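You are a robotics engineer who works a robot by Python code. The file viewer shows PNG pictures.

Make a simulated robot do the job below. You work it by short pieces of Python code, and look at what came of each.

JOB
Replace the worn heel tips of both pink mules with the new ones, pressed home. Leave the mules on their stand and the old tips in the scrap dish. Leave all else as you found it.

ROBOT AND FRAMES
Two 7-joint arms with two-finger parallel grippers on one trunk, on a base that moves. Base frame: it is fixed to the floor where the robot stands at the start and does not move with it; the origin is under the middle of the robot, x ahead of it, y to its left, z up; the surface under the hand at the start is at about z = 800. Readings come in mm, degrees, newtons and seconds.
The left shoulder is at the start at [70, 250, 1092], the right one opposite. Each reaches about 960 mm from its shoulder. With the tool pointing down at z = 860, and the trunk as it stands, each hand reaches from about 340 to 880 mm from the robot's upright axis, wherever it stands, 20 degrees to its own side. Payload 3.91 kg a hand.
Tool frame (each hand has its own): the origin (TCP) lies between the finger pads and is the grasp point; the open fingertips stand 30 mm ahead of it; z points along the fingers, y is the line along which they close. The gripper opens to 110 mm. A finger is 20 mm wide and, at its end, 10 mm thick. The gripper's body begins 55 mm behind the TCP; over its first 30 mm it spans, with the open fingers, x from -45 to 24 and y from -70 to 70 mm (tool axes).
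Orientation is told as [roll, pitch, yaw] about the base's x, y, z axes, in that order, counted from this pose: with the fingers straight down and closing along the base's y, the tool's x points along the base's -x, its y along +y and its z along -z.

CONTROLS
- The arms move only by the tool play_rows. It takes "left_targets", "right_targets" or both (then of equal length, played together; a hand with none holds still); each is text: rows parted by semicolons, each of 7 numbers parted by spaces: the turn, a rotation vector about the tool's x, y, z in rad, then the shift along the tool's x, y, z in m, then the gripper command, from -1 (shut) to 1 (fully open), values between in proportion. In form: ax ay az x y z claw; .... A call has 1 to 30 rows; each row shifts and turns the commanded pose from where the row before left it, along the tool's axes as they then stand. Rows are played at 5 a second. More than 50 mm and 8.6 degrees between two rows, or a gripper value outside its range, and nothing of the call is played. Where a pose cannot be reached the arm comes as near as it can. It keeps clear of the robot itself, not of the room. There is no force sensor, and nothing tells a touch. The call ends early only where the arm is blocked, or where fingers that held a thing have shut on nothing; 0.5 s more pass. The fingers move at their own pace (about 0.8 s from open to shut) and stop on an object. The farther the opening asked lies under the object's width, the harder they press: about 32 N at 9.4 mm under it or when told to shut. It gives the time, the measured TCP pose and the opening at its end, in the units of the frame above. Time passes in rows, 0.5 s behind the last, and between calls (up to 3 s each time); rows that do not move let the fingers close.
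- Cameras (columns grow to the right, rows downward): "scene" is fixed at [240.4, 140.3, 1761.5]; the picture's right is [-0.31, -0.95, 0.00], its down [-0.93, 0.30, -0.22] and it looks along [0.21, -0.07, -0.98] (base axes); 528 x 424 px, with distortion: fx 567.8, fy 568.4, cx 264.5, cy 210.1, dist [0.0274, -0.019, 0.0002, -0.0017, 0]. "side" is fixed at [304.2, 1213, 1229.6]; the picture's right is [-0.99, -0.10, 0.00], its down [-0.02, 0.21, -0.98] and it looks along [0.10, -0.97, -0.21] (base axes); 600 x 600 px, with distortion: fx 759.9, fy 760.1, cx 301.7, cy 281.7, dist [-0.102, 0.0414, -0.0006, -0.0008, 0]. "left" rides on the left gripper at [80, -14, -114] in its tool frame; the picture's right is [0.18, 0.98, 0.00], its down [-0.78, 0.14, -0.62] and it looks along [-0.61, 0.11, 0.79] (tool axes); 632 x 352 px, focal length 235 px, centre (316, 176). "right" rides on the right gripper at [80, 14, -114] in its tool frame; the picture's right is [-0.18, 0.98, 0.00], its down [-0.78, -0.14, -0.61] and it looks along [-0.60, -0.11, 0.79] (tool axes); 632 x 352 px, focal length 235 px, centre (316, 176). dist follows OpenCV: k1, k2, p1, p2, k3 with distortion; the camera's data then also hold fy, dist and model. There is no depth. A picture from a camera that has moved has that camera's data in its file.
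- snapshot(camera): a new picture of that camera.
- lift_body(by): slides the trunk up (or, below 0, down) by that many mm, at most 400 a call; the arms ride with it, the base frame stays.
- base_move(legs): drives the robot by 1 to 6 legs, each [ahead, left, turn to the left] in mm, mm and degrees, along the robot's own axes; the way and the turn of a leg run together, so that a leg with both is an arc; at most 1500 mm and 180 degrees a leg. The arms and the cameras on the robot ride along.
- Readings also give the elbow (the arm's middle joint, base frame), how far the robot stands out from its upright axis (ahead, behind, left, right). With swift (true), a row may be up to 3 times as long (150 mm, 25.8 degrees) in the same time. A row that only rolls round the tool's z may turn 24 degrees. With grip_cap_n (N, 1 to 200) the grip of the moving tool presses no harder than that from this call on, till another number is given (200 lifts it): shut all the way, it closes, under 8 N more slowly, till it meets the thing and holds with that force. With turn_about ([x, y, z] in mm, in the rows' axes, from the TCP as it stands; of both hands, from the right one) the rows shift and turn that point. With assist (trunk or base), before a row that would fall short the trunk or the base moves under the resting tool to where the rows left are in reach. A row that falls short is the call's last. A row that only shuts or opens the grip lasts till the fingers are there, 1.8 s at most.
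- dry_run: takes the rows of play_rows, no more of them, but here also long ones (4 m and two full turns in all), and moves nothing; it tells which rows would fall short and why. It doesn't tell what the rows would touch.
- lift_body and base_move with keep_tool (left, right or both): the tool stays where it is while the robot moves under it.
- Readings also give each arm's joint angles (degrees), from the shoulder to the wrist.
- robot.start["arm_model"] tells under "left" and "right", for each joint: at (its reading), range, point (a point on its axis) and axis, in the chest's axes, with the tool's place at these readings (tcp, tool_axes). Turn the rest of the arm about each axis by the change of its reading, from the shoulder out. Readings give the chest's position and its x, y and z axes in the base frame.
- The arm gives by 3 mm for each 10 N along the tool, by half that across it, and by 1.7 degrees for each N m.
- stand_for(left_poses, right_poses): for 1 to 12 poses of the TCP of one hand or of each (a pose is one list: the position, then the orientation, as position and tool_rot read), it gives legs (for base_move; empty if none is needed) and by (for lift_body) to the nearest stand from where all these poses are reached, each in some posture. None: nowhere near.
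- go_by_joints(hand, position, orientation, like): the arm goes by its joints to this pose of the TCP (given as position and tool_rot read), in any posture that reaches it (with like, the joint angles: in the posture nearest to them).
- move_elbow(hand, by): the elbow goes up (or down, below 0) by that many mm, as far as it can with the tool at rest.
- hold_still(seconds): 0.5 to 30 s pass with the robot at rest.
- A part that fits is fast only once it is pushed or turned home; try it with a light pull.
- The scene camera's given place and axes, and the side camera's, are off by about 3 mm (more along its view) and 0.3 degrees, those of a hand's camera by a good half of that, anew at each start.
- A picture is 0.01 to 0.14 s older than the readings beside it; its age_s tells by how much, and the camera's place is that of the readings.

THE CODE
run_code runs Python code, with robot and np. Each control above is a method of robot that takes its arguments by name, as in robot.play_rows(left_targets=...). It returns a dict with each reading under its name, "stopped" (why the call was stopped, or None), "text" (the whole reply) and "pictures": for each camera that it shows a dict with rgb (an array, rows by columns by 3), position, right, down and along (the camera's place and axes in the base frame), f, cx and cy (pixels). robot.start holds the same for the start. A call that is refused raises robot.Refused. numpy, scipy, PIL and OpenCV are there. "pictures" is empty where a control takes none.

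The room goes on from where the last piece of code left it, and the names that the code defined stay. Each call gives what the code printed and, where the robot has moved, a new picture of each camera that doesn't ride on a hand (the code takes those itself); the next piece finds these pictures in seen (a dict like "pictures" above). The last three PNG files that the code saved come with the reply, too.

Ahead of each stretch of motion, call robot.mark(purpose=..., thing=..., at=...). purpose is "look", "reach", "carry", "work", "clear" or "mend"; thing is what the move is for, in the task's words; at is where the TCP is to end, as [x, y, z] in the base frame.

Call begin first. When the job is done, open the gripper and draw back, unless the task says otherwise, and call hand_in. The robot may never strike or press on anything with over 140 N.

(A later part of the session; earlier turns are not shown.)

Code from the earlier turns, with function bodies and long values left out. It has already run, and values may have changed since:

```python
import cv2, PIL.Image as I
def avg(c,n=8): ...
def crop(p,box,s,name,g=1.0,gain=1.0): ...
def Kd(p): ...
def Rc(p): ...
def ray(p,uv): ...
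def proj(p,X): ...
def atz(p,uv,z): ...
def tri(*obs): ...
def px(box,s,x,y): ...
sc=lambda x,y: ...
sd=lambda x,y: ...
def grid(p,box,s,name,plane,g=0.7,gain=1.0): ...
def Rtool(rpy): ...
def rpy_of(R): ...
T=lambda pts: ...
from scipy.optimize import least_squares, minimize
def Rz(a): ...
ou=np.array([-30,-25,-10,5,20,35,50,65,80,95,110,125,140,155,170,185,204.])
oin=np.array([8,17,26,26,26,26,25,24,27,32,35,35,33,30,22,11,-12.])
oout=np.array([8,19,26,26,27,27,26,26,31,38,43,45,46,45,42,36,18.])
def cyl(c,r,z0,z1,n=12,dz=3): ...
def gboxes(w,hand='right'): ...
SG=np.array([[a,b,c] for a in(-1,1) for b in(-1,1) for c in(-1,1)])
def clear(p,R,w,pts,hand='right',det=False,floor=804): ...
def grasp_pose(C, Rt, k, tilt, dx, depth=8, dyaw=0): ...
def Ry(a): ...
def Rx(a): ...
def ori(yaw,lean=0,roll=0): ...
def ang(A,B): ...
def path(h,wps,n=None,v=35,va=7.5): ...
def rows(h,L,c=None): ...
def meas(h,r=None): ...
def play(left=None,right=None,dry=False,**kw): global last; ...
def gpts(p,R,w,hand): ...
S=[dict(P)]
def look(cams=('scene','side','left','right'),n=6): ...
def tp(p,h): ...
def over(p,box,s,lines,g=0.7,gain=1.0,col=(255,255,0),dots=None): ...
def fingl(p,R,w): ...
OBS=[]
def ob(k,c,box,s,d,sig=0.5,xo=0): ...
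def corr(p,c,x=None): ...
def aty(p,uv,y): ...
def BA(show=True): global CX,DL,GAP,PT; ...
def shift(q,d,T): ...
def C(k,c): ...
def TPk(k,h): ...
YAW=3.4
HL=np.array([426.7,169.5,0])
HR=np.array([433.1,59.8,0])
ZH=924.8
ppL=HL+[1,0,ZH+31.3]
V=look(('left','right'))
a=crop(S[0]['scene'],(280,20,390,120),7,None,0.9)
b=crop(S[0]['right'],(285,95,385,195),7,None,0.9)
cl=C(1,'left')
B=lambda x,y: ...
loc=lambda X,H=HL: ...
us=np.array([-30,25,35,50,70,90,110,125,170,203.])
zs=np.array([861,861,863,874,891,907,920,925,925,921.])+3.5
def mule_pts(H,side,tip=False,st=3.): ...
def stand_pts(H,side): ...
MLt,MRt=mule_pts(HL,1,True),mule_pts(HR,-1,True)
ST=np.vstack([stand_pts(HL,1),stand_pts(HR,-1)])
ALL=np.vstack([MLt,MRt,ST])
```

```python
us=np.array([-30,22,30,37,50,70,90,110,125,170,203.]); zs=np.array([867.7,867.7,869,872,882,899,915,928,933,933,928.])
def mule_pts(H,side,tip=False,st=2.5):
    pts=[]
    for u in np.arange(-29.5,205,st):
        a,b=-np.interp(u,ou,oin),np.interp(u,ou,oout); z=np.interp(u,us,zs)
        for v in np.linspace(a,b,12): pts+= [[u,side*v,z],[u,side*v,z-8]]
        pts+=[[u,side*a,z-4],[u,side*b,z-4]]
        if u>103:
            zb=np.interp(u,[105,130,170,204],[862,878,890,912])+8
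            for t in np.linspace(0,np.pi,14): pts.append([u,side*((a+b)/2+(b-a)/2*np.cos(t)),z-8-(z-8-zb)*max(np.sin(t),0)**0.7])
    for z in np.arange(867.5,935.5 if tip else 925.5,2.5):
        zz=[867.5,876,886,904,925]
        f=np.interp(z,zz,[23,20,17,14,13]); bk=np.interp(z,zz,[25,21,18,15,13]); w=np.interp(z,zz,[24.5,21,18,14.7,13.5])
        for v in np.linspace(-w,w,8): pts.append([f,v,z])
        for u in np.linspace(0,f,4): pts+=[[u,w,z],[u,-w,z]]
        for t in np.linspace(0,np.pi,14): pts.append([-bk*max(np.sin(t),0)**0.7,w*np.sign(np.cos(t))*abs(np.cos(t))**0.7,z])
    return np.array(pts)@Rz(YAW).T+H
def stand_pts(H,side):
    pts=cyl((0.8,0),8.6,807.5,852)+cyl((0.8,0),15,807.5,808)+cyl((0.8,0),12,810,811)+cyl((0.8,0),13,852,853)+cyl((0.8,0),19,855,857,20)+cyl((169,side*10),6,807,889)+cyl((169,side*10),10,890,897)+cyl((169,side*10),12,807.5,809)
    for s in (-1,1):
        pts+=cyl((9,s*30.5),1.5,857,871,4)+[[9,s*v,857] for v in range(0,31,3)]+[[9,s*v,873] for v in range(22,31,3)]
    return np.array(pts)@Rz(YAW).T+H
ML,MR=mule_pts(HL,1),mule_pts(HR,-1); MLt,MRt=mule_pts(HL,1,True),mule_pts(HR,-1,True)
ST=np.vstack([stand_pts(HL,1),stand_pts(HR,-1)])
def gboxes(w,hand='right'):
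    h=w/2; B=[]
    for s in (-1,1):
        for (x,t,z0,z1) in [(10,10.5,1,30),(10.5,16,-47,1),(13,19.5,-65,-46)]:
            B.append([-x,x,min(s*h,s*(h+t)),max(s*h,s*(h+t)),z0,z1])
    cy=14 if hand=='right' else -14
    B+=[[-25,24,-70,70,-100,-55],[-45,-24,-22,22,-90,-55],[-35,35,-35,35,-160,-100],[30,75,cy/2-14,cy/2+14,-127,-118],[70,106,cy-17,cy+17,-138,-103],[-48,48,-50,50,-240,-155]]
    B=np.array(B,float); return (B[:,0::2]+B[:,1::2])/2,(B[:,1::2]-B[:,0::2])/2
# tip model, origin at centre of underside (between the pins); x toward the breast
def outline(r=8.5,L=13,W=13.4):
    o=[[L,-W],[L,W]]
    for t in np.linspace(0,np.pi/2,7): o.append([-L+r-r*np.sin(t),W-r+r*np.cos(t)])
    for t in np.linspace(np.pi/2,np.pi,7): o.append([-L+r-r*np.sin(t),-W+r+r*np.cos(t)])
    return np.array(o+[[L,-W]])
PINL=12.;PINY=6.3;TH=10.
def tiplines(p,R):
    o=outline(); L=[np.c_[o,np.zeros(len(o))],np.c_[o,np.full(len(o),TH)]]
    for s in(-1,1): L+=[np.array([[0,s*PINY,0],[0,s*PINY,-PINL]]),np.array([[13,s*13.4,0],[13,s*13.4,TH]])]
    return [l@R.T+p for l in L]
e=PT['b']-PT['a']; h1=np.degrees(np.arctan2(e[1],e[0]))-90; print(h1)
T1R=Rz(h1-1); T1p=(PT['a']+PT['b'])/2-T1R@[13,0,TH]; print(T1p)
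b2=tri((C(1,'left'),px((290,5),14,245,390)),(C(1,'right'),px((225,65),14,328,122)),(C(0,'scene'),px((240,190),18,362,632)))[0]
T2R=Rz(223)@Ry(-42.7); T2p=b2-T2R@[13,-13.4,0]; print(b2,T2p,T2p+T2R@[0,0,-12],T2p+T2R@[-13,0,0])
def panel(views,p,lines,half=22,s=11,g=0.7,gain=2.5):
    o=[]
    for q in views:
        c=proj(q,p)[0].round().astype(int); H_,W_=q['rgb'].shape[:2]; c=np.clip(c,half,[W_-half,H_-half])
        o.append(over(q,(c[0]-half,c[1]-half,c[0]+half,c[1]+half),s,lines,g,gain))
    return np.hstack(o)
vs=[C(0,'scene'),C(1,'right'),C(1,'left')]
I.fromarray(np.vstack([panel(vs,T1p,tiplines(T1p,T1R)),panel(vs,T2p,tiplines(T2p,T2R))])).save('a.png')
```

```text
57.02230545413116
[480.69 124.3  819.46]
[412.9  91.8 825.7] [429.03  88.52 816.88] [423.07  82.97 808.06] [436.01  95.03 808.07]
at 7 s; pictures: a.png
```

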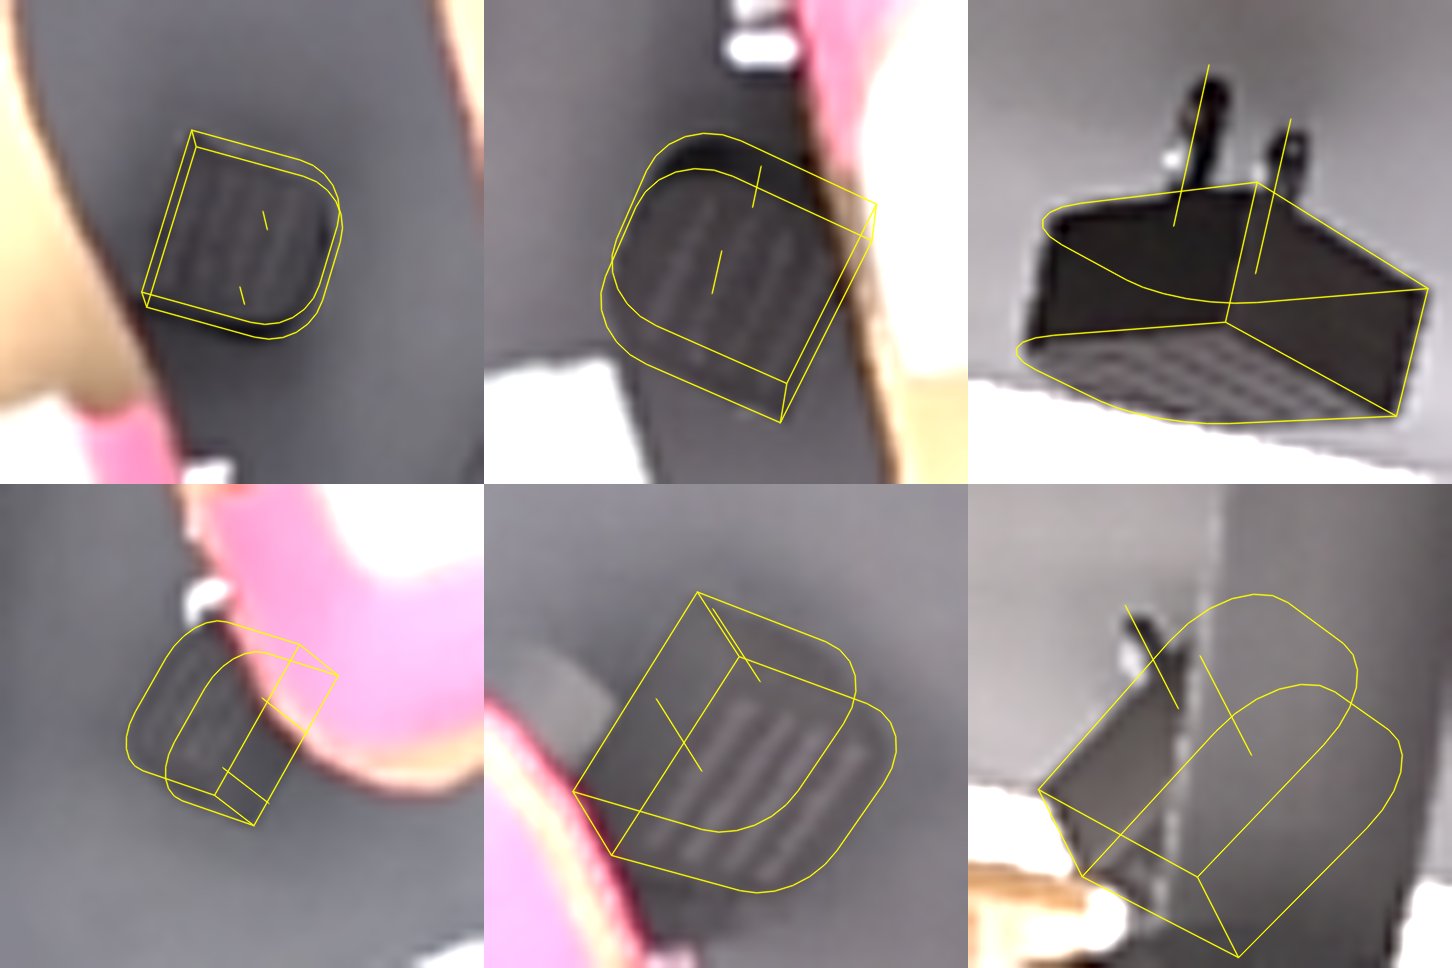

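```python
import time
from scipy.spatial import cKDTree
from scipy.ndimage import map_coordinates
ENV=np.vstack([ML,MR,ST])
ENVs=ENV[ENV[:,0]<590]
def tippts(p,R,pins=False):
    o=outline(); q=np.vstack([np.linspace(a,b,max(1,int(np.linalg.norm(b-a)/2)),endpoint=False) for a,b in zip(o,o[1:])])
    pts=np.vstack([np.c_[q,np.full(len(q),z)] for z in np.linspace(0,TH,6)])
    if pins: pts=np.vstack([pts]+[cyl((0,s*PINY),1.6,-PINL,0,6) for s in(-1,1)])
    return pts@R.T+p
def fclear(p,R,w,pts,hand='right'):
    c,h=gboxes(w,hand); L=((pts-p)@R).astype(np.float32); m=1e9
    for ci,hi in zip(c,h):
        q=np.abs(L-ci)-hi; mx=q.max(1); k=mx<min(m,25)
        if k.any():
            qq=q[k]; m=min(m,(np.linalg.norm(np.maximum(qq,0),axis=1)+np.minimum(mx[k],0)).min())
    cor=(c[:,None]+h[:,None]*SG).reshape(-1,3)@R.T+p
    return min(m,25),cor[:,2].min()-807.5
def axes(az,el,lean):
    y=Rz(az)@Ry(-el)@[1,0,0]; z0=np.array([0,0,-1.]); z0=z0-y*(z0@y); z0/=np.linalg.norm(z0)
    R=np.c_[np.cross(y,z0),y,z0]; return R@Ry(lean)
def evalg(Tp,TR,az,el,lean,x0,z0,env,hand='right',m=2.0):
    R=axes(az,el,lean); Cc=Tp+TR@[0,0,5]; yy=(tippts(Tp,TR)-Cc)@R[:,1]
    p=Cc+R[:,1]*(yy.max()+yy.min())/2-R@[x0,0,z0]; w=np.ptp(yy)+2*m
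    a,b=fclear(p,R,w,env,hand); return min(a,b+3),p,R,w
t0=time.time()
E=ENVs[::3]
for az in range(-90,270,15):
    best=[]
    for el in range(-30,31,10):
        b=max(((evalg(T1p,T1R,az,el,ln,x0,28,E)[0],ln,x0) for ln in range(-70,71,10) for x0 in(-5,5)))
        best.append('%5.1f(%3d,%2d)'%b)
    print('%4d'%az,' '.join(best))
print(time.time()-t0)
```

```text
-90  -7.9( 70,-5)  -4.8( 70, 5)  -7.0( 10,-5)  -7.5(  0,-5)  -6.8(  0,-5)  -5.6( 70, 5)  -8.7( 10,-5)
 -75 -11.5( 20,-5)  -7.3( 70, 5)  -7.7( 10,-5)  -6.9(  0,-5)  -6.9(  0,-5)  -6.8(  0, 5)  -7.6(  0, 5)
 -60 -17.4( 20, 5) -13.6( 20, 5)  -9.8( 10, 5)  -9.5(  0,-5)  -6.8(-10,-5)  -7.0(-10,-5)  -8.6(-10, 5)
 -45 -18.0(-20,-5) -19.2( 30,-5) -10.9( 20, 5) -10.0( 20, 5)  -8.9( 20, 5)  -9.0(-20, 5)  -8.5( 30,-5)
 -30 -16.0(-20, 5) -16.8(-20, 5) -16.2(-10,-5) -10.0( 20,-5)  -7.1( 10, 5)  -7.0( 20,-5)  -5.7( 20,-5)
 -15 -14.3(-10, 5)  -9.8(-10, 5)  -9.7(-10, 5) -11.0(  0,-5)  -2.4( 10,-5)  -3.1( 10,-5)  -4.6( 10,-5)
   0 -10.5(  0, 5)  -9.9(  0, 5)  -7.8(  0, 5)  -7.1(  0, 5)  -2.9(  0, 5)  -1.3(  0, 5)  -1.7(  0,-5)
  15 -10.2( 10,-5) -10.5( 70, 5)  -9.8( 70, 5)  -8.8( 70, 5)  -2.8(  0, 5)   3.7(-10, 5)  -0.5(-10, 5)
  30 -11.4( 20,-5) -11.7( 70, 5)  -5.3( 70, 5)  -6.2( 70, 5)  -0.3(-10, 5)  -2.6(-10, 5)  -3.7(-10,-5)
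  45 -18.8( 20, 5) -13.2( 70, 5)  -8.8( 70, 5)  -7.4(-20, 5)  -7.5(-10,-5)  -5.0(-20, 5)  -7.9(-20, 5)
  60 -15.7(-20,-5) -14.3(-20,-5)  -8.0(-20, 5)  -7.4(-20, 5)  -8.5( 70, 5) -10.2( 20,-5)  -8.8( 20,-5)
  75  -8.6(-20, 5)  -9.4(-20, 5)  -6.4(-10,-5)  -3.5( 70, 5)  -2.0( 70, 5)  -5.6( 70, 5)  -7.4( 70,-5)
  90  -7.7(-10,-5)  -6.3(-10, 5)  -7.2(  0,-5)  -3.8( 70, 5)  -1.9( 70, 5)  -5.1( 70, 5)  -7.6(-10, 5)
 105  -8.7(  0,-5)  -6.7(  0,-5)  -7.4(  0,-5)  -5.0( 70,-5)  -6.0( 70, 5)  -8.9( 70, 5) -11.1(-20, 5)
 120 -10.0( 10, 5)  -8.5( 20,-5) -10.0( 10, 5)  -9.5(  0, 5)  -7.6(-10,-5) -12.0( 70, 5) -15.5( 70, 5)
 135  -9.5( 20, 5)  -7.1( 70, 5)  -8.3( 70, 5)  -7.1(-20,-5) -11.2( 70, 5) -11.5( 70, 5) -14.5( 70, 5)
 150  -6.8(-20,-5)  -4.4(-20,-5)  -2.4(-20, 5)  -9.2(-20, 5) -11.5( 70,-5) -12.9( 70,-5) -15.0( 70, 5)
 165  -2.2(-20, 5)   0.4(-20, 5)  -2.4(-10, 5)  -0.0( 70, 5)  -2.4( 70, 5)  -3.9( 70,-5)  -7.2( 70,-5)
 180   1.8(-10,-5)   2.0(-10,-5)  -2.9(  0,-5)  -4.3( 70, 5)  -3.7( 70, 5)  -5.6( 70, 5)  -7.5( 70,-5)
 195   0.5(  0,-5)   0.1(  0,-5)  -1.8(-10, 5)  -9.4(-10,-5) -10.5(-10,-5)  -8.7( 60, 5)  -7.9( 60, 5)
 210  -3.5( 10,-5)  -5.4(  0, 5)  -3.5(  0, 5) -12.2( 20,-5) -13.0(-20, 5) -15.0(-20, 5) -13.0( 60,-5)
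 225  -5.3( 20,-5)  -8.9( 10, 5)  -8.2( 10, 5)  -8.3( 10, 5) -15.4( 20, 5) -18.8(-20, 5) -18.8(-30, 5)
 240 -10.1(-20, 5) -11.8(-20, 5)  -8.5(-10,-5)  -8.2( 10, 5)  -9.4( 20,-5) -15.3( 20, 5) -15.7( 20, 5)
 255 -10.0( 60, 5)  -9.1(  0,-5)  -6.7(  0,-5)  -8.0(  0,-5)  -8.6( 10, 5)  -8.4( 10, 5)  -9.4( 20,-5)
9.584713697433472
at 7 s; pictures: none, as the robot has not moved
```

```python
PC=(PT['s1']+PT['s2'])/2
def floorz(X):
    l=(X-PC)@Rz(YAW); return np.where((l[:,0]>-13)&(l[:,0]<235)&(np.abs(l[:,1])<106),807.5,801.5)
EG=np.array([[a,b,c] for a in(-1,0,1) for b in(-1,-.5,0,.5,1) for c in(-1,0,1)])
def fclear(p,R,w,pts,hand='right'):
    c,h=gboxes(w,hand); L=((pts-p)@R).astype(np.float32); m=1e9
    for ci,hi in zip(c,h):
        q=np.abs(L-ci)-hi; mx=q.max(1); k=mx<min(m,25)
        if k.any():
            qq=q[k]; m=min(m,(np.linalg.norm(np.maximum(qq,0),axis=1)+np.minimum(mx[k],0)).min())
    cor=(c[:,None]+h[:,None]*EG).reshape(-1,3)@R.T+p
    return min(m,25),(cor[:,2]-floorz(cor)).min()
E=ENVs[::2]
def opt(Tp,TR,x,hand='right',fix=(),z0=27):
    x=np.array(x,float); fr=[i for i in range(4) if i not in fix]
    def f(v):
        y=x.copy(); y[fr]=v; return -evalg(Tp,TR,*y[:3],np.clip(y[3],-6,6),z0,E,hand)[0]
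    s=minimize(f,x[fr],method='Nelder-Mead',options=dict(initial_simplex=np.vstack([x[fr],x[fr]+3*np.eye(len(fr))]),xatol=.2,fatol=.05))
    x[fr]=s.x; x[3]=np.clip(x[3],-6,6); c,p,R,w=evalg(Tp,TR,*x,z0,ENV,hand); print(x,'clear %.1f'%c,'w %.1f'%w,'z',R[:,2],'x',R[:,0],clear(p,R,w,ENV,hand,True)[1:3]); return x
for x in [(15,20,-10,5),(5,20,-3,0),(180,-20,-10,-5),(185,-20,-3,0),(165,-20,-20,5),(165,0,70,5),(80,8,72,5),(10,0,70,5),(-85,-20,70,5)]: opt(T1p,T1R,x)
for az in(146,152,158): opt(T1p,T1R,(az,0,72,5),fix=(0,))
print('tip 2')
for nm,az,el in [('width',133,0),('width',-47,0),('len',223,43),('len',43,-43),('len',223,25),('len',43,-25),('len',223,10),('len',43,-10),('thick',43,47),('thick',223,-47)]:
    print(nm,az,el,' '.join('%d:%.0f'%(ln,max(evalg(T2p,T2R,az,el,ln,x0,27,E)[0] for x0 in(-5,0,5))) for ln in range(-80,81,10)))
```

```text
[ 6.48 18.36 -7.55  6.  ] clear 4.5 w 39.2 z [ 0.33 -0.1  -0.94] x [-0.07  0.99 -0.12] (array([440., 157., 925.]), 6)
[ 6.3  18.04 -5.14  1.9 ] clear 4.6 w 39.2 z [ 0.32 -0.06 -0.95] x [-0.08  0.99 -0.09] (array([433., 153., 892.]), 6)
[179.35 -17.08  -8.62  -6.  ] clear 1.3 w 38.9 z [ 0.29  0.15 -0.95] x [ 0.03 -0.99 -0.14] (array([527.,  85., 919.]), 6)
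[188.32 -17.36  -7.97   0.05] clear -0.1 w 39.2 z [ 0.27  0.18 -0.95] x [ 0.18 -0.97 -0.13] (array([529.,  98., 920.]), 6)
[164.83 -12.47 -14.36  -1.54] clear -0.8 w 36.9 z [ 0.27  0.18 -0.95] x [-0.2  -0.95 -0.24] (array([521.,  71., 913.]), 6)
[167.99   0.18  69.56   5.94] clear -0.0 w 36.0 z [-0.2  -0.92 -0.35] x [-0.07 -0.34  0.94] (array([531., 193., 872.]), 6)
[85.23  7.51 69.    3.84] clear -5.6 w 37.7 z [-0.93  0.12 -0.36] x [-0.37 -0.09  0.93] (array([596.,  59., 842.]), 6)
[28.14 -0.2  78.41 -6.  ] clear -6.1 w 36.6 z [-0.46  0.86 -0.2 ] x [-0.09  0.18  0.98] (array([561.,  30., 933.]), 10)
[-85.42 -17.66  69.23   4.81] clear -2.9 w 39.0 z [ 0.92  0.18 -0.34] x [ 0.38 -0.25  0.89] (array([408.,  76., 860.]), 6)
[146.     8.1   66.77   3.8 ] clear -11.7 w 31.9 z [-0.56 -0.73 -0.39] x [-0.11 -0.4   0.91] (array([592., 184., 848.]), 6)
[152.    -9.17  73.66   0.19] clear -3.9 w 33.7 z [-0.41 -0.87 -0.28] x [-0.27 -0.18  0.95] (array([531., 193., 872.]), 6)
[158.     0.57  69.93   6.  ] clear -1.0 w 34.1 z [-0.36 -0.87 -0.34] x [-0.12 -0.32  0.94] (array([531., 193., 872.]), 6)
tip 2
width 133 0 -80:-55 -70:-28 -60:-7 -50:-8 -40:-8 -30:-10 -20:-20 -10:-22 0:-18 10:-8 20:-16 30:-21 40:-17 50:-28 60:-42 70:-32 80:-14
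width -47 0 -80:-61 -70:-35 -60:-42 -50:-28 -40:-18 -30:-22 -20:-15 -10:-10 0:-19 10:-22 20:-19 30:-8 40:-7 50:-8 60:-5 70:-4 80:-4
len 223 43 -80:-36 -70:-24 -60:-21 -50:-25 -40:-22 -30:-29 -20:-20 -10:-25 0:-20 10:-21 20:-22 30:-22 40:-22 50:-21 60:-18 70:-25 80:-36
len 43 -43 -80:-55 -70:-36 -60:-19 -50:-21 -40:-22 -30:-22 -20:-22 -10:-21 0:-20 10:-25 20:-20 30:-29 40:-22 50:-25 60:-21 70:-25 80:-36
len 223 25 -80:-49 -70:-25 -60:-21 -50:-29 -40:-23 -30:-20 -20:-14 -10:-14 0:-21 10:-17 20:-16 30:-21 40:-21 50:-22 60:-13 70:-8 80:-18
len 43 -25 -80:-61 -70:-37 -60:-19 -50:-22 -40:-22 -30:-22 -20:-16 -10:-18 0:-21 10:-14 20:-14 30:-21 40:-23 50:-29 60:-21 70:-9 80:-18
len 223 10 -80:-54 -70:-28 -60:-14 -50:-23 -40:-22 -30:-20 -20:-21 -10:-21 0:-10 10:-7 20:-16 30:-22 40:-21 50:-21 60:-18 70:-6 80:-13
len 43 -10 -80:-59 -70:-33 -60:-19 -50:-21 -40:-21 -30:-22 -20:-15 -10:-7 0:-11 10:-21 20:-21 30:-19 40:-21 50:-23 60:-14 70:-5 80:-13
thick 43 47 -80:-33 -70:-22 -60:-12 -50:-3 -40:-1 -30:-0 -20:-1 -10:-2 0:-8 10:-16 20:-16 30:-10 40:-8 50:-7 60:-13 70:-23 80:-33
thick 223 -47 -80:-53 -70:-35 -60:-16 -50:-7 -40:-8 -30:-10 -20:-16 -10:-15 0:-8 10:-2 20:-1 30:-0 40:-1 50:-4 60:-13 70:-23 80:-33
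at 7 s; pictures: none, as the robot has not moved
```

```python
E=ENVs[::3]
print('    ',' '.join('%13d'%e for e in range(-45,46,15)))
for az in range(-90,270,15):
    best=[]
    for el in range(-45,46,15):
        b=max(((evalg(T2p,T2R,az,el,ln,x0,27,E)[0],ln,x0) for ln in range(-70,71,10) for x0 in(-5,5)))
        best.append('%5.1f(%3d,%2d)'%b)
    print('%4d'%az,' '.join(best))
```

```text
-45           -30           -15             0            15            30            45
 -90  -5.2( 50,-5)  -5.1( 70,-5)  -2.8( 70,-5)  -1.4( 70, 5)  -4.0( 70,-5)  -2.9( 60,-5)  -7.7( 40,-5)
 -75  -6.4( 50,-5)  -4.9( 60,-5)  -4.1( 60,-5)  -2.2( 70, 5)  -4.1( 50, 5)  -4.9( 70,-5)  -7.6( 30,-5)
 -60  -7.6( 40,-5)  -3.8( 60,-5)  -3.1( 60,-5)  -3.6( 70,-5)  -5.0( 60, 5)  -4.8( 70,-5)  -6.7( 10,-5)
 -45  -7.7( 40,-5)  -4.7( 70,-5)  -4.6( 70,-5)  -2.3( 70, 5)  -5.0( 60, 5)  -6.4(-10, 5)  -5.8(  0, 5)
 -30  -7.9( 40,-5)  -4.1( 70,-5)  -2.7( 60,-5)  -5.3( 60, 5)  -5.2(-10,-5)  -5.4(-10,-5)  -5.1(  0,-5)
 -15  -8.0( 50,-5)  -5.9( 70,-5)  -0.0( 70,-5)  -0.9( 70, 5)  -1.6(-10,-5)  -3.6(-10,-5)  -4.2(  0,-5)
   0  -9.6( 60,-5)  -6.5(-10,-5)  -2.9( 70,-5)   1.9( 70,-5)  -2.6(-20, 5)  -1.8(-10,-5)  -2.9(  0,-5)
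  15 -15.3( 50,-5)  -6.2(-10, 5)  -3.5( 70,-5)   0.9( 70, 5)  -1.9(-20, 5)  -1.2(-20, 5)  -2.0(  0,-5)
  30 -16.2( 60,-5)  -9.2(  0, 5)  -6.1( 70,-5)  -3.5( 70, 5)  -4.2(-20, 5)  -0.5(-10,-5)  -1.6(-30, 5)
  45 -20.6( 20, 5) -11.2( 20,-5)  -6.8(-10, 5)  -5.5( 70, 5)  -7.0(-20,-5)   0.9(-30, 5)  -0.5(-30, 5)
  60 -15.0(-50,-5) -11.4( 20, 5) -12.0( 30,-5)  -5.6(-50,-5)   1.2(-50, 5)  -0.5(-30, 5)  -2.3(-40, 5)
  75  -7.4(-50, 5)  -6.8(-50, 5)  -2.9(-50, 5)   1.4(-50,-5)  -1.1(-60, 5)  -1.8(-60, 5)  -3.6(-40, 5)
  90  -7.7(-40, 5)  -6.4(-50, 5)  -4.3(-50,-5)  -1.8(-50,-5)  -2.9(-60, 5)  -5.2(-40, 5)  -5.2(-50, 5)
 105  -7.6(-30, 5)  -6.8(-30, 5)  -4.1(-50,-5)  -2.2(-50,-5)  -4.1(-50, 5)  -4.9(-40, 5)  -6.4(-50, 5)
 120  -7.2(-20, 5)  -6.5(-20, 5)  -6.6(-50,-5)  -4.3(-50,-5)  -3.1(-60, 5)  -3.8(-60, 5)  -7.6(-40, 5)
 135  -6.4(-10, 5)  -6.7( 10,-5)  -7.3(-50,-5)  -5.6(-50,-5)  -5.6(-50,-5)  -5.7(-60, 5)  -7.7(-40, 5)
 150  -5.1(  0, 5)  -6.2(  0, 5)  -6.3( 10,-5)  -6.3(-50,-5)  -2.7(-60, 5)  -7.2(-60, 5)  -7.9(-40, 5)
 165  -4.2(  0, 5)  -3.8(  0, 5)  -6.1( 10,-5)  -3.3( 10, 5)  -6.2(-50,-5)  -7.7(-60, 5)  -8.0(-50, 5)
 180  -2.9(  0, 5)  -1.8( 10, 5)  -3.2( 10, 5)  -3.3(  0, 5)  -4.4( 10, 5)  -6.9( 10, 5)  -9.0(-60, 5)
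 195  -2.0(  0, 5)  -1.2( 20,-5)   1.8( 10, 5)  -1.8( 10,-5)  -2.7(  0, 5)  -2.8(  0, 5) -12.7(-50,-5)
 210  -1.6( 30,-5)  -0.5( 10, 5)   3.9( 10, 5)  -1.4( 10, 5)  -7.0(  0, 5)  -8.2(  0,-5) -15.6(-60, 5)
 225  -0.5( 30,-5)   0.9( 30,-5)  -2.3( 10, 5)  -7.0( 10,-5)  -5.4( 70, 5) -10.9( 70,-5) -20.6(-20,-5)
 240  -2.3( 40,-5)  -0.5( 30,-5)   3.1( 70,-5)  -2.4( 70, 5)  -3.7( 70,-5) -10.1( 60, 5) -14.0( 50, 5)
 255  -3.6( 40,-5)  -1.8( 60,-5)  -0.2( 70,-5)   1.4( 60, 5)   0.2( 70,-5)  -2.9( 60,-5)  -7.4( 50,-5)
at 7 s; pictures: none, as the robot has not moved
```

```python
d1=np.array([649,-137,804+43.3+2.5])
Rp=path('right',[(ppL+[0,0,28],ori(YAW),0),(ppL+[20,-25,55],ori(YAW),0),([590,-70,995],ori(YAW),0),(d1+[0,0,60],ori(YAW),0),(d1,ori(YAW),0)],v=38)
print(np.array([x[0] for x in Rp]))
robot.mark(purpose='carry',thing='old heel tip to the scrap dish',at=d1.tolist())
r=play(right=Rp)
V=look()
crop(V['right'],(160,20,480,240),4,'a.png')
crop(V['left'],(360,45,460,115),10,'b.png')
```

```text
[[ 427.7   169.5   980.37]
 [ 438.29  156.51 1005.53]
 [ 455.25  134.21 1011.05]
 [ 471.45  110.65 1010.62]
 [ 488.32   84.71 1009.75]
 [ 505.62   57.29 1008.43]
 [ 523.11   29.3  1006.65]
 [ 540.56    1.64 1004.42]
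 [ 557.73  -24.8  1001.73]
 [ 574.39  -49.11  998.56]
 [ 590.3   -70.38  994.92]
 [ 608.17  -91.75  984.2 ]
 [ 627.24 -113.28  963.45]
 [ 642.51 -130.01  937.35]
 [ 648.99 -136.99  910.58]
 [ 649.   -137.    882.28]
 [ 649.   -137.    859.8 ]
 [ 649.   -137.    849.8 ]]
t 11.2 rows 18 stopped: None
  left [422.3 241.1 925.8] [0.1, -70.0, -86.9] w 58.0 err [ 0.   0.4 -0.7] [ 0.  -0.  -0.1] elbow [142.6, 644.7, 1119.4] q [-58.9, 99.0, 38.8, 125.2, 163.2, -40.6, -96.8]
  right [ 649.6 -136.5  850. ] [0.0, 0.1, 3.8] w 26.7 err [0.6 0.5 0.2] [-0.   0.1  0.4] elbow [423.4, -434.5, 1080.7] q [88.3, 30.2, -94.7, 86.5, -91.2, 84.1, -127.3]
look 4
at 11 s; pictures: scene, side, a.png, b.png
```

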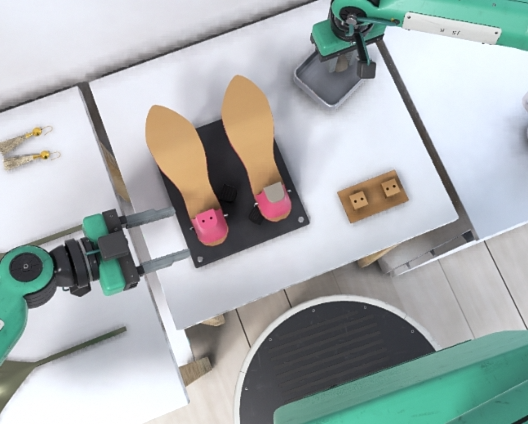

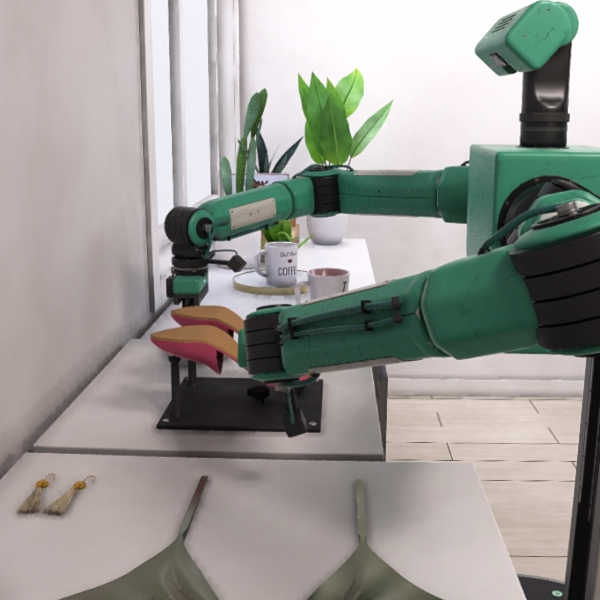

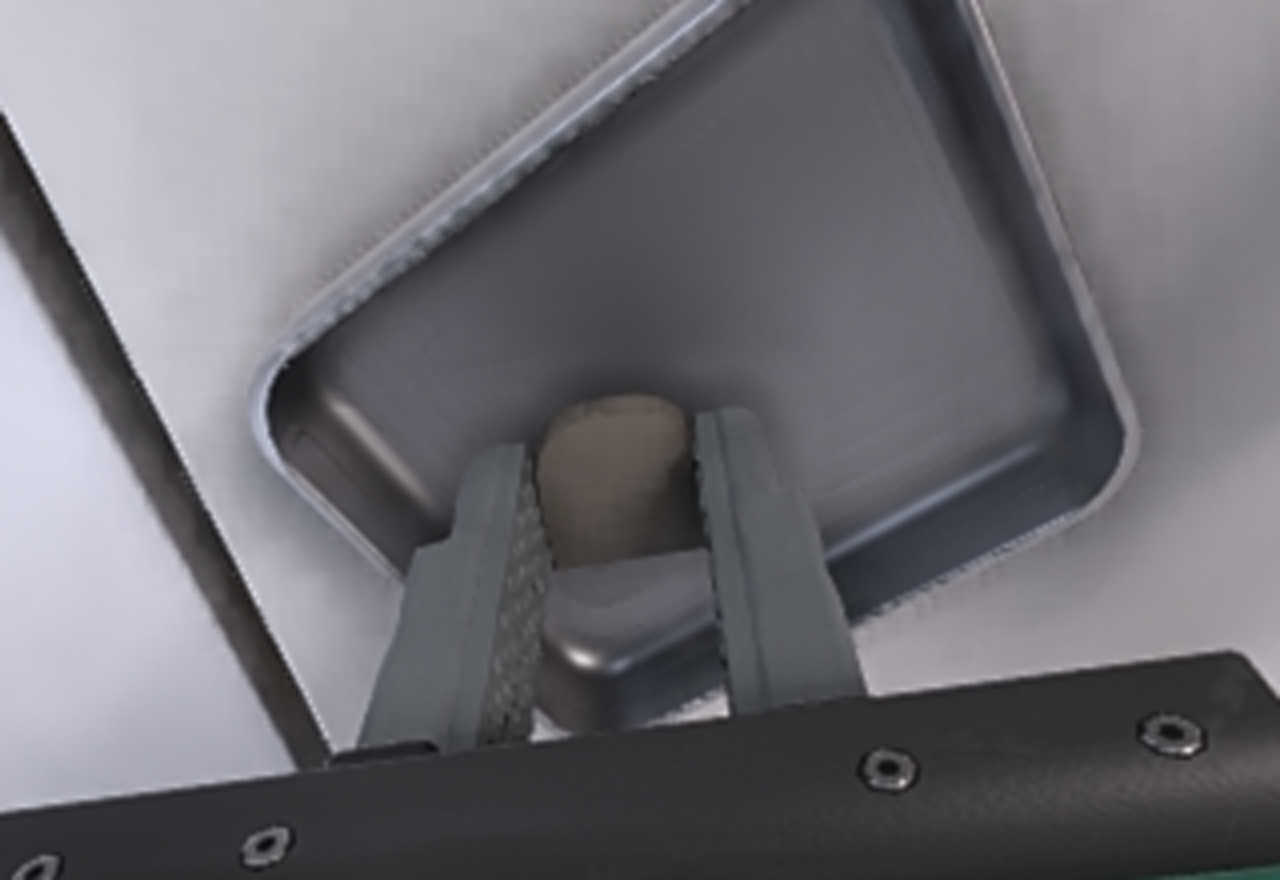

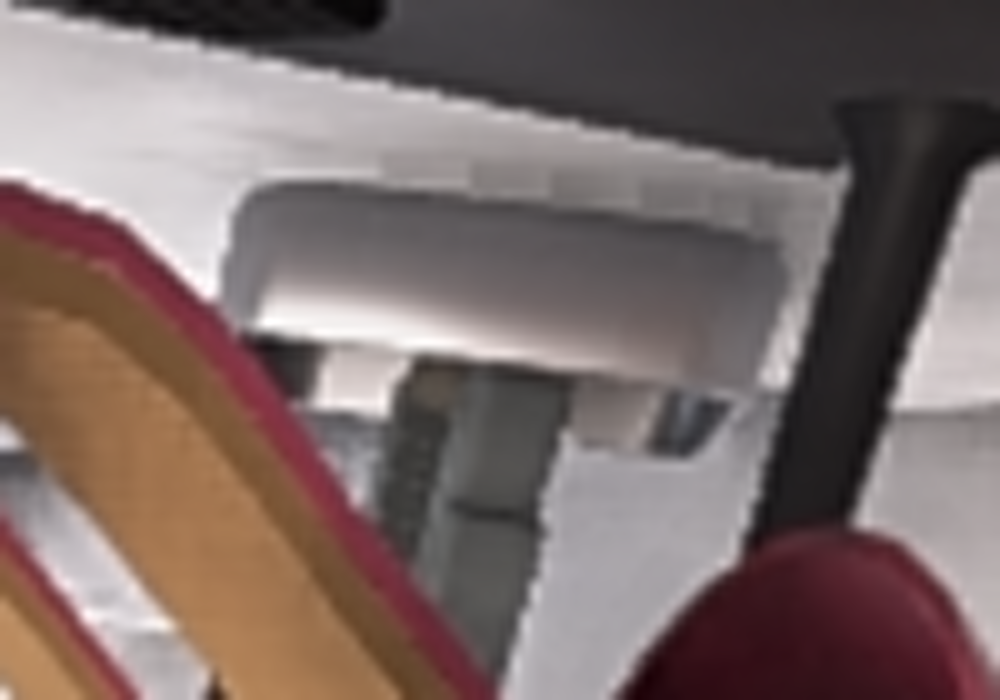

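```python
robot.mark(purpose='clear',thing='old heel tip in the scrap dish',at=(d1+[0,0,0]).tolist())
r=play(right=[(d1-[0,0,1],ori(YAW),38)]*2)
ppR=HR+[0,0,ZH+31.3]
robot.mark(purpose='reach',thing='worn heel tip of the right mule',at=ppR.tolist())
Rp=path('right',[(d1+[0,0,45],None,39),([570,-80,975],None,40),(ppR+[14,-12,36],None,40),(ppR+[0,0,18],None,40),(ppR,None,39)],v=36)
print(np.array([x[0] for x in Rp]))
Rp=Rp[:-2]+[(ppR+[0,0,14],ori(YAW),40),(ppR+[0,0,5],ori(YAW),40),(ppR,ori(YAW),39),(ppR,ori(YAW),39),(ppR,ori(YAW),0)]
print(np.array([x[0] for x in Rp[-8:]]))
r=play(right=Rp)
V=look()
crop(V['right'],(200,20,520,240),4,'a.png',0.7)
```

```text
t 11.7 rows 2 stopped: None
  left [422.4 241.1 925.8] [0.1, -70.0, -86.9] w 58.0 err [ 0.1  0.4 -0.7] [ 0.  -0.  -0.1] elbow [142.6, 644.7, 1119.4] q [-59.0, 99.0, 38.8, 125.1, 163.2, -40.6, -96.8]
  right [ 649.1 -136.   850. ] [0.0, 0.2, 3.8] w 37.9 err [0.1 1.  1.2] [-0.   0.2  0.4] elbow [423.4, -434.5, 1080.7] q [88.2, 30.1, -94.8, 86.5, -91.2, 84.1, -127.2]
[[ 649.   -137.    863.16]
 [ 649.   -137.    891.89]
 [ 643.2  -133.13  915.89]
 [ 625.85 -121.31  939.03]
 [ 602.5  -104.85  958.63]
 [ 578.81  -87.12  971.93]
 [ 558.75  -70.03  977.83]
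 [ 538.21  -49.63  982.25]
 [ 517.03  -26.84  985.96]
 [ 495.87   -3.32  988.88]
 [ 475.35   19.26  990.9 ]
 [ 456.13   39.22  991.96]
 [ 437.17   56.39  984.41]
 [ 433.1    59.8   965.55]
 [ 433.1    59.8   956.1 ]]
[[475.35  19.26 990.9 ]
 [456.13  39.22 991.96]
 [437.17  56.39 984.41]
 [433.1   59.8  970.1 ]
 [433.1   59.8  961.1 ]
 [433.1   59.8  956.1 ]
 [433.1   59.8  956.1 ]
 [433.1   59.8  956.1 ]]
t 15.8 rows 18 stopped: None
  left [422.3 241.2 925.8] [0.1, -70.0, -86.9] w 58.0 err [ 0.   0.5 -0.7] [ 0.  -0.  -0.1] elbow [144.1, 641.7, 1121.6] q [-58.8, 99.1, 38.9, 125.2, 163.2, -40.5, -96.6]
  right [433.8  59.  955.3] [-0.1, -0.1, 3.7] w 26.8 err [ 0.7 -0.8 -0.8] [-0.1 -0.1  0.3] elbow [461.7, -309.3, 1152.3] q [98.8, 11.6, -90.0, 109.6, -81.5, 88.8, -85.7]
look 5
at 16 s; pictures: scene, side, a.png
```

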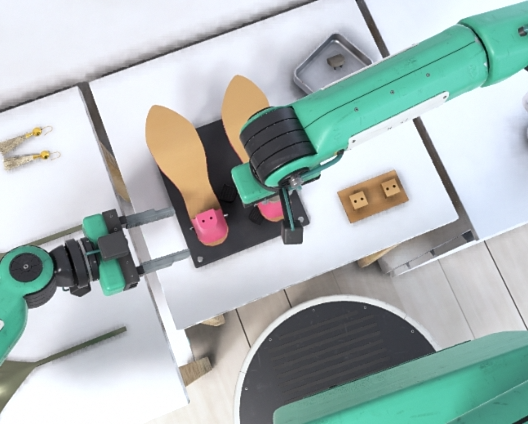

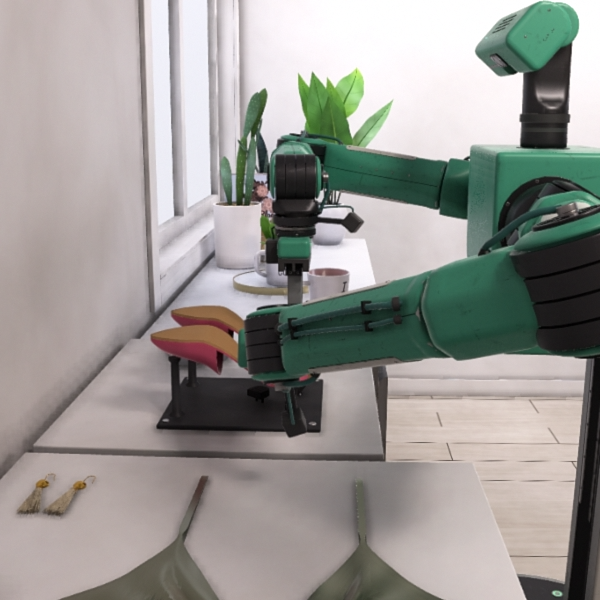

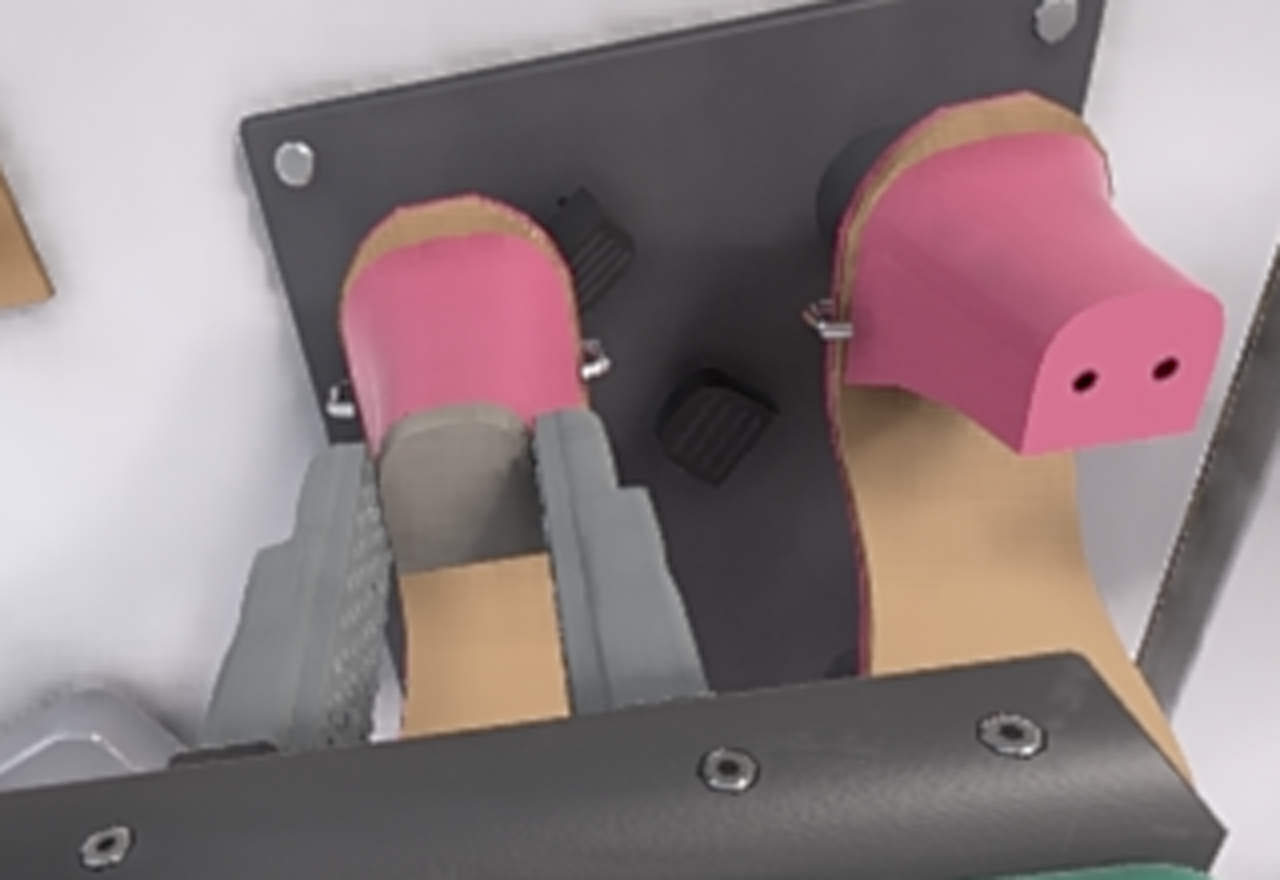

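```python
print(atz(C(5,'scene'),(336,61),815))
d2=np.array([625,-102,804+43.3+2.0])
robot.mark(purpose='work',thing='worn heel tip of the right mule',at=(ppR+[0,0,20]).tolist())
r=play(right=[(ppR+[0,0,d],ori(YAW),0) for d in(3,7,12,20)])
V=look(('right','left'))
crop(V['right'],(200,20,520,240),4,'a.png',0.7)
if r['right_width']>24 and not r['stopped']:
    Rp=path('right',[(ppR+[12,-14,42],ori(YAW),0),([570,-65,985],ori(YAW),0),(d2+[0,0,60],ori(YAW),0),(d2,ori(YAW),0)],v=38)
    robot.mark(purpose='carry',thing='old heel tip to the scrap dish',at=d2.tolist())
    r=play(right=Rp)
    V=look()
    crop(V['right'],(160,20,480,240),4,'b.png')
```

```text
[ 658.63 -134.17  815.  ]
t 17.1 rows 4 stopped: None
  left [422.6 241.3 925.6] [0.0, -70.0, -86.8] w 58.0 err [ 0.3  0.6 -0.9] [ 0.  -0.  -0.1] elbow [144.1, 641.7, 1121.6] q [-58.8, 99.1, 38.9, 125.2, 163.2, -40.5, -96.6]
  right [434.4  60.4 975.4] [-0.1, -0.1, 3.7] w 26.8 err [ 1.3  0.6 -0.7] [-0.1 -0.1  0.3] elbow [459.5, -312.5, 1160.7] q [100.2, 11.5, -88.3, 108.8, -79.5, 90.3, -86.2]
look 6
t 20.0 rows 13 stopped: None
  left [422.3 241.1 925.9] [0.1, -70.0, -86.9] w 58.0 err [ 0.   0.4 -0.6] [ 0.  -0.  -0.1] elbow [144.3, 644.5, 1117.3] q [-58.7, 98.9, 38.9, 125.2, 163.1, -40.6, -96.5]
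  right [ 627.8 -101.9  849.7] [-0.1, -0.1, 3.7] w 26.8 err [2.8 0.1 0.4] [-0.1 -0.1  0.3] elbow [434.7, -416.9, 1082.2] q [88.7, 27.7, -95.4, 89.7, -91.4, 83.9, -121.6]
look 7
at 20 s; pictures: scene, side, a.png, b.png
```

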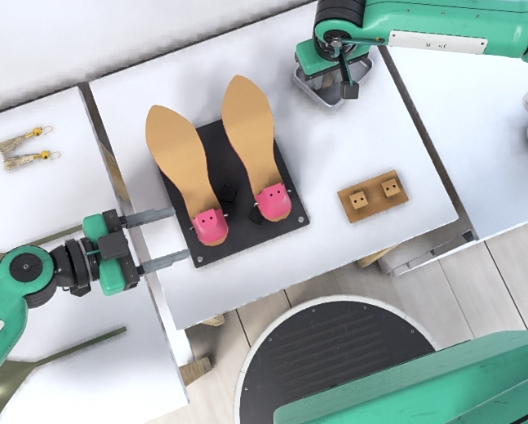

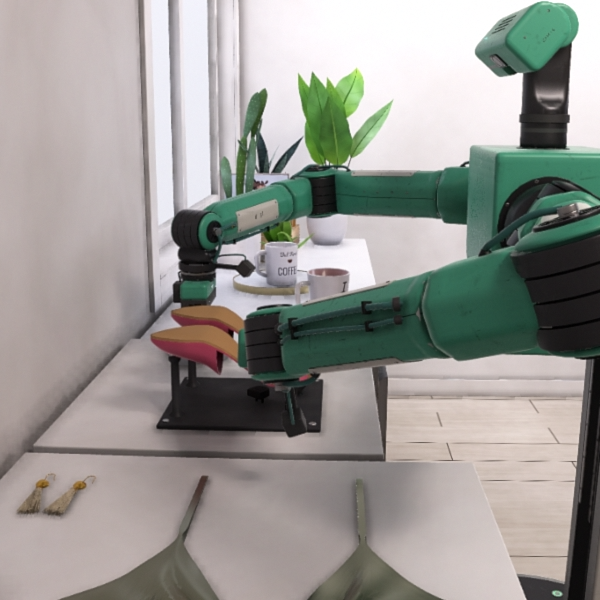

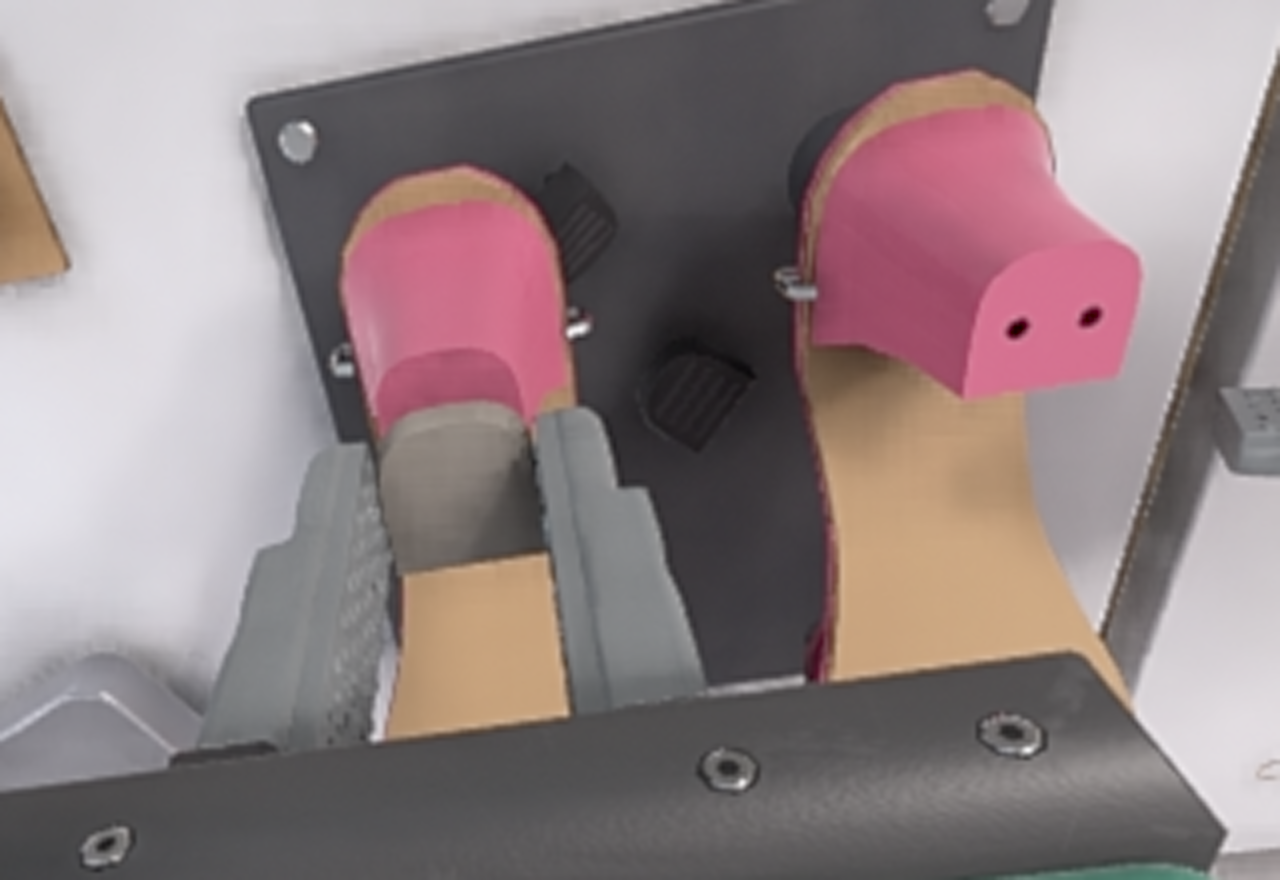

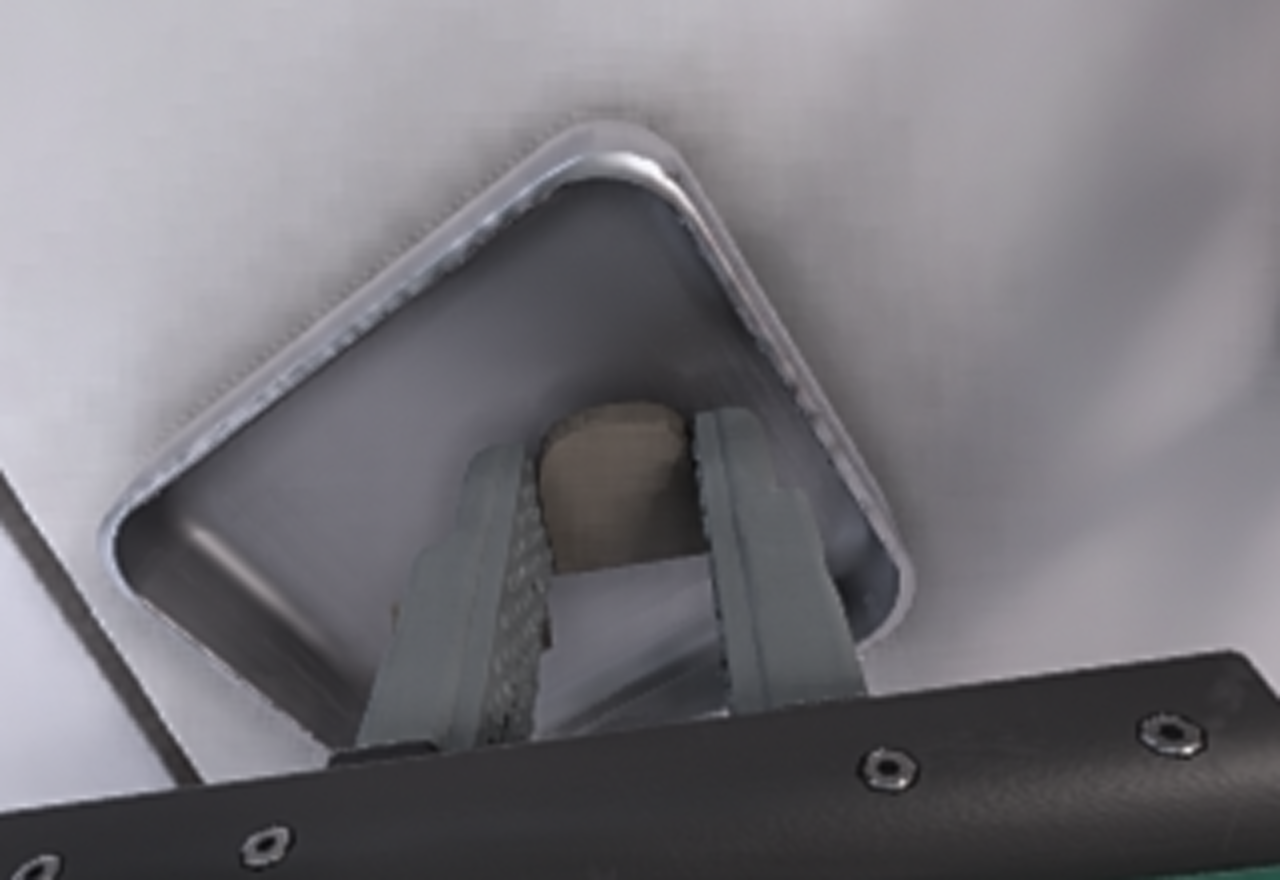

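```python
def blob(p,uv,rad=5,ch=0):
    u,v=np.round(uv).astype(int); a=p['rgb'][v-rad:v+rad+1,u-rad:u+rad+1,ch]; bg=np.median(np.r_[a[0],a[-1],a[:,0],a[:,-1]])
    w=np.clip((bg-a)/(bg-a.min())-0.15,0,0.6); yy,xx=np.mgrid[-rad:rad+1,-rad:rad+1]; return np.array([u+(w*xx).sum()/w.sum(),v+(w*yy).sum()/w.sum()])
for k,d in {5:dict(Lh1=(1084,380),Lh2=(1165,368)),6:dict(Lh1=(1017,328),Lh2=(1090,316))}.items():
    for n,xy in d.items(): OBS.append((k,'right',n,blob(S[k]['right'],px((200,20),4,*xy)),0.2))
ob(5,'right',(200,20),4,dict(s2=(294,163),s1=(1055,20),a=(718,486),hfl=(1194,429),hfr=(1022,456),t2=(583,186)),0.4)
ob(6,'right',(200,20),4,dict(s2=(297,142),a=(698,450),hfl=(1121,374),hfr=(964,399),t2=(567,162)),0.4)
ob(1,'left',(290,5),14,dict(t2=(245,390)));ob(1,'right',(225,65),14,dict(t2=(328,122)));ob(0,'scene',(240,190),18,dict(t2=(362,632)))
ob(1,'left',(255,0),6,dict(hfl=(447,884)),0.4)
for n,X in dict(Lh1=HL+[0,-6.5,ZH],Lh2=HL+[0,6.5,ZH]).items():
    OBS.append((7,'scene',n,blob(S[7]['scene'],proj(C(7,'scene'),X)[0],3),0.2))
BA()
def rect(p,org,R,half=20,s=20,g=0.8,gain=1):
    t=(np.arange(2*half*s)+.5)/s-half; U,Vv=np.meshgrid(t,t)
    X=org+np.stack([-Vv,-U,0*U],-1).reshape(-1,3)@R.T
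    Xc=(X-p['position'])@Rc(p).T; uv=(Xc[:,:2]/Xc[:,2:]*p['f']+[p['cx'],p['cy']]) if 'dist' not in p else proj(p,X)
    uv=uv.reshape(*U.shape,2).astype(np.float32)
    a=cv2.remap(p['rgb'].astype(np.float32),uv[...,0],uv[...,1],cv2.INTER_CUBIC); a=(np.clip(a*gain/255,0,1)**g*255).astype(np.uint8)
    o=outline(); cv2.polylines(a,[(np.c_[half-o[:,1],half-o[:,0]]*s).round().astype(np.int32)],False,(255,255,0),1)
    for sg in(-1,1): cv2.circle(a,(int((half+sg*PINY)*s),half*s),2*s,(255,255,0),1)
    return a
hc=(PT['Lh1']+PT['Lh2'])/2; e=PT['Lh2']-PT['Lh1']; print(hc,np.linalg.norm(e),np.degrees(np.arctan2(-e[0],e[1])))
for X in (HR+[0,-6.5,ZH],HR+[0,6.5,ZH]): print(atz(C(7,'scene'),blob(S[7]['scene'],proj(C(7,'scene'),X)[0],3),hc[2]))
I.fromarray(np.hstack([rect(C(k,'right'),hc,Rz(YAW),18) for k in(5,6)])).save('a.png')
vs=[C(5,'right'),C(6,'right'),C(1,'left')]
I.fromarray(np.vstack([panel(vs,T1p,tiplines(T1p,T1R)),panel(vs,T2p,tiplines(T2p,T2R))])).save('b.png')
```

```text
rms 0.5735897674263847 gap 0.6689087941738187
scene [ 0.5   0.69 -3.7   0.27  0.02  0.06]
side [ 0.61 -1.6   2.05 -0.14 -0.07 -0.07]
left [-1.39 -0.8   2.49  0.06 -0.14  0.06]
right [ 1.19  0.57 -0.03  0.25 -0.12 -0.02]
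(0, 'left') [ 0.35  0.18 -0.55  0.   -0.   -0.02]
(0, 'right') [ 0.02  0.01  0.22  0.02 -0.03 -0.  ]
(1, 'left') [ 0.88  1.29 -0.95 -0.02  0.05  0.06]
(1, 'right') [-0.55 -1.18  0.29  0.01 -0.03 -0.01]
(5, 'right') [-0.67 -0.09  0.54  0.    0.    0.04]
(6, 'right') [ 0.18 -0.01  0.05  0.01  0.   -0.03]
Lfl [438.96 183.75 933.98]
Lfr [440.84 157.02 933.66]
Lh1 [427.78 163.84 924.72]
Lh2 [427.12 176.36 924.54]
Rfl [445.46  74.12 934.25]
Rfr [447.04  47.33 933.99]
a [499.06 128.11 829.  ]
b [477.05 142.44 829.41]
h1 [402.36 -81.69 821.88]
h2 [ 405.84 -141.72  821.74]
hfl [439.18 185.35 924.13]
hfr [440.7  157.1  924.79]
p1 [476.78 125.93 807.26]
p2 [487.44 117.3  806.76]
s1 [393.09 204.41 809.96]
s2 [403.32  20.84 809.51]
t2 [413.15  92.07 825.59]
  out (0, 'scene', 'Rfl') [ 0.92 -0.42]
  out (1, 'right', ('right', -10, -1)) [0.09 0.8 ]
[427.45 170.1  924.63] 12.537146437515691 3.0133848783014083
[434.73  54.12 924.63]
[433.62  66.53 924.63]
at 20 s; pictures: a.png, b.png
```

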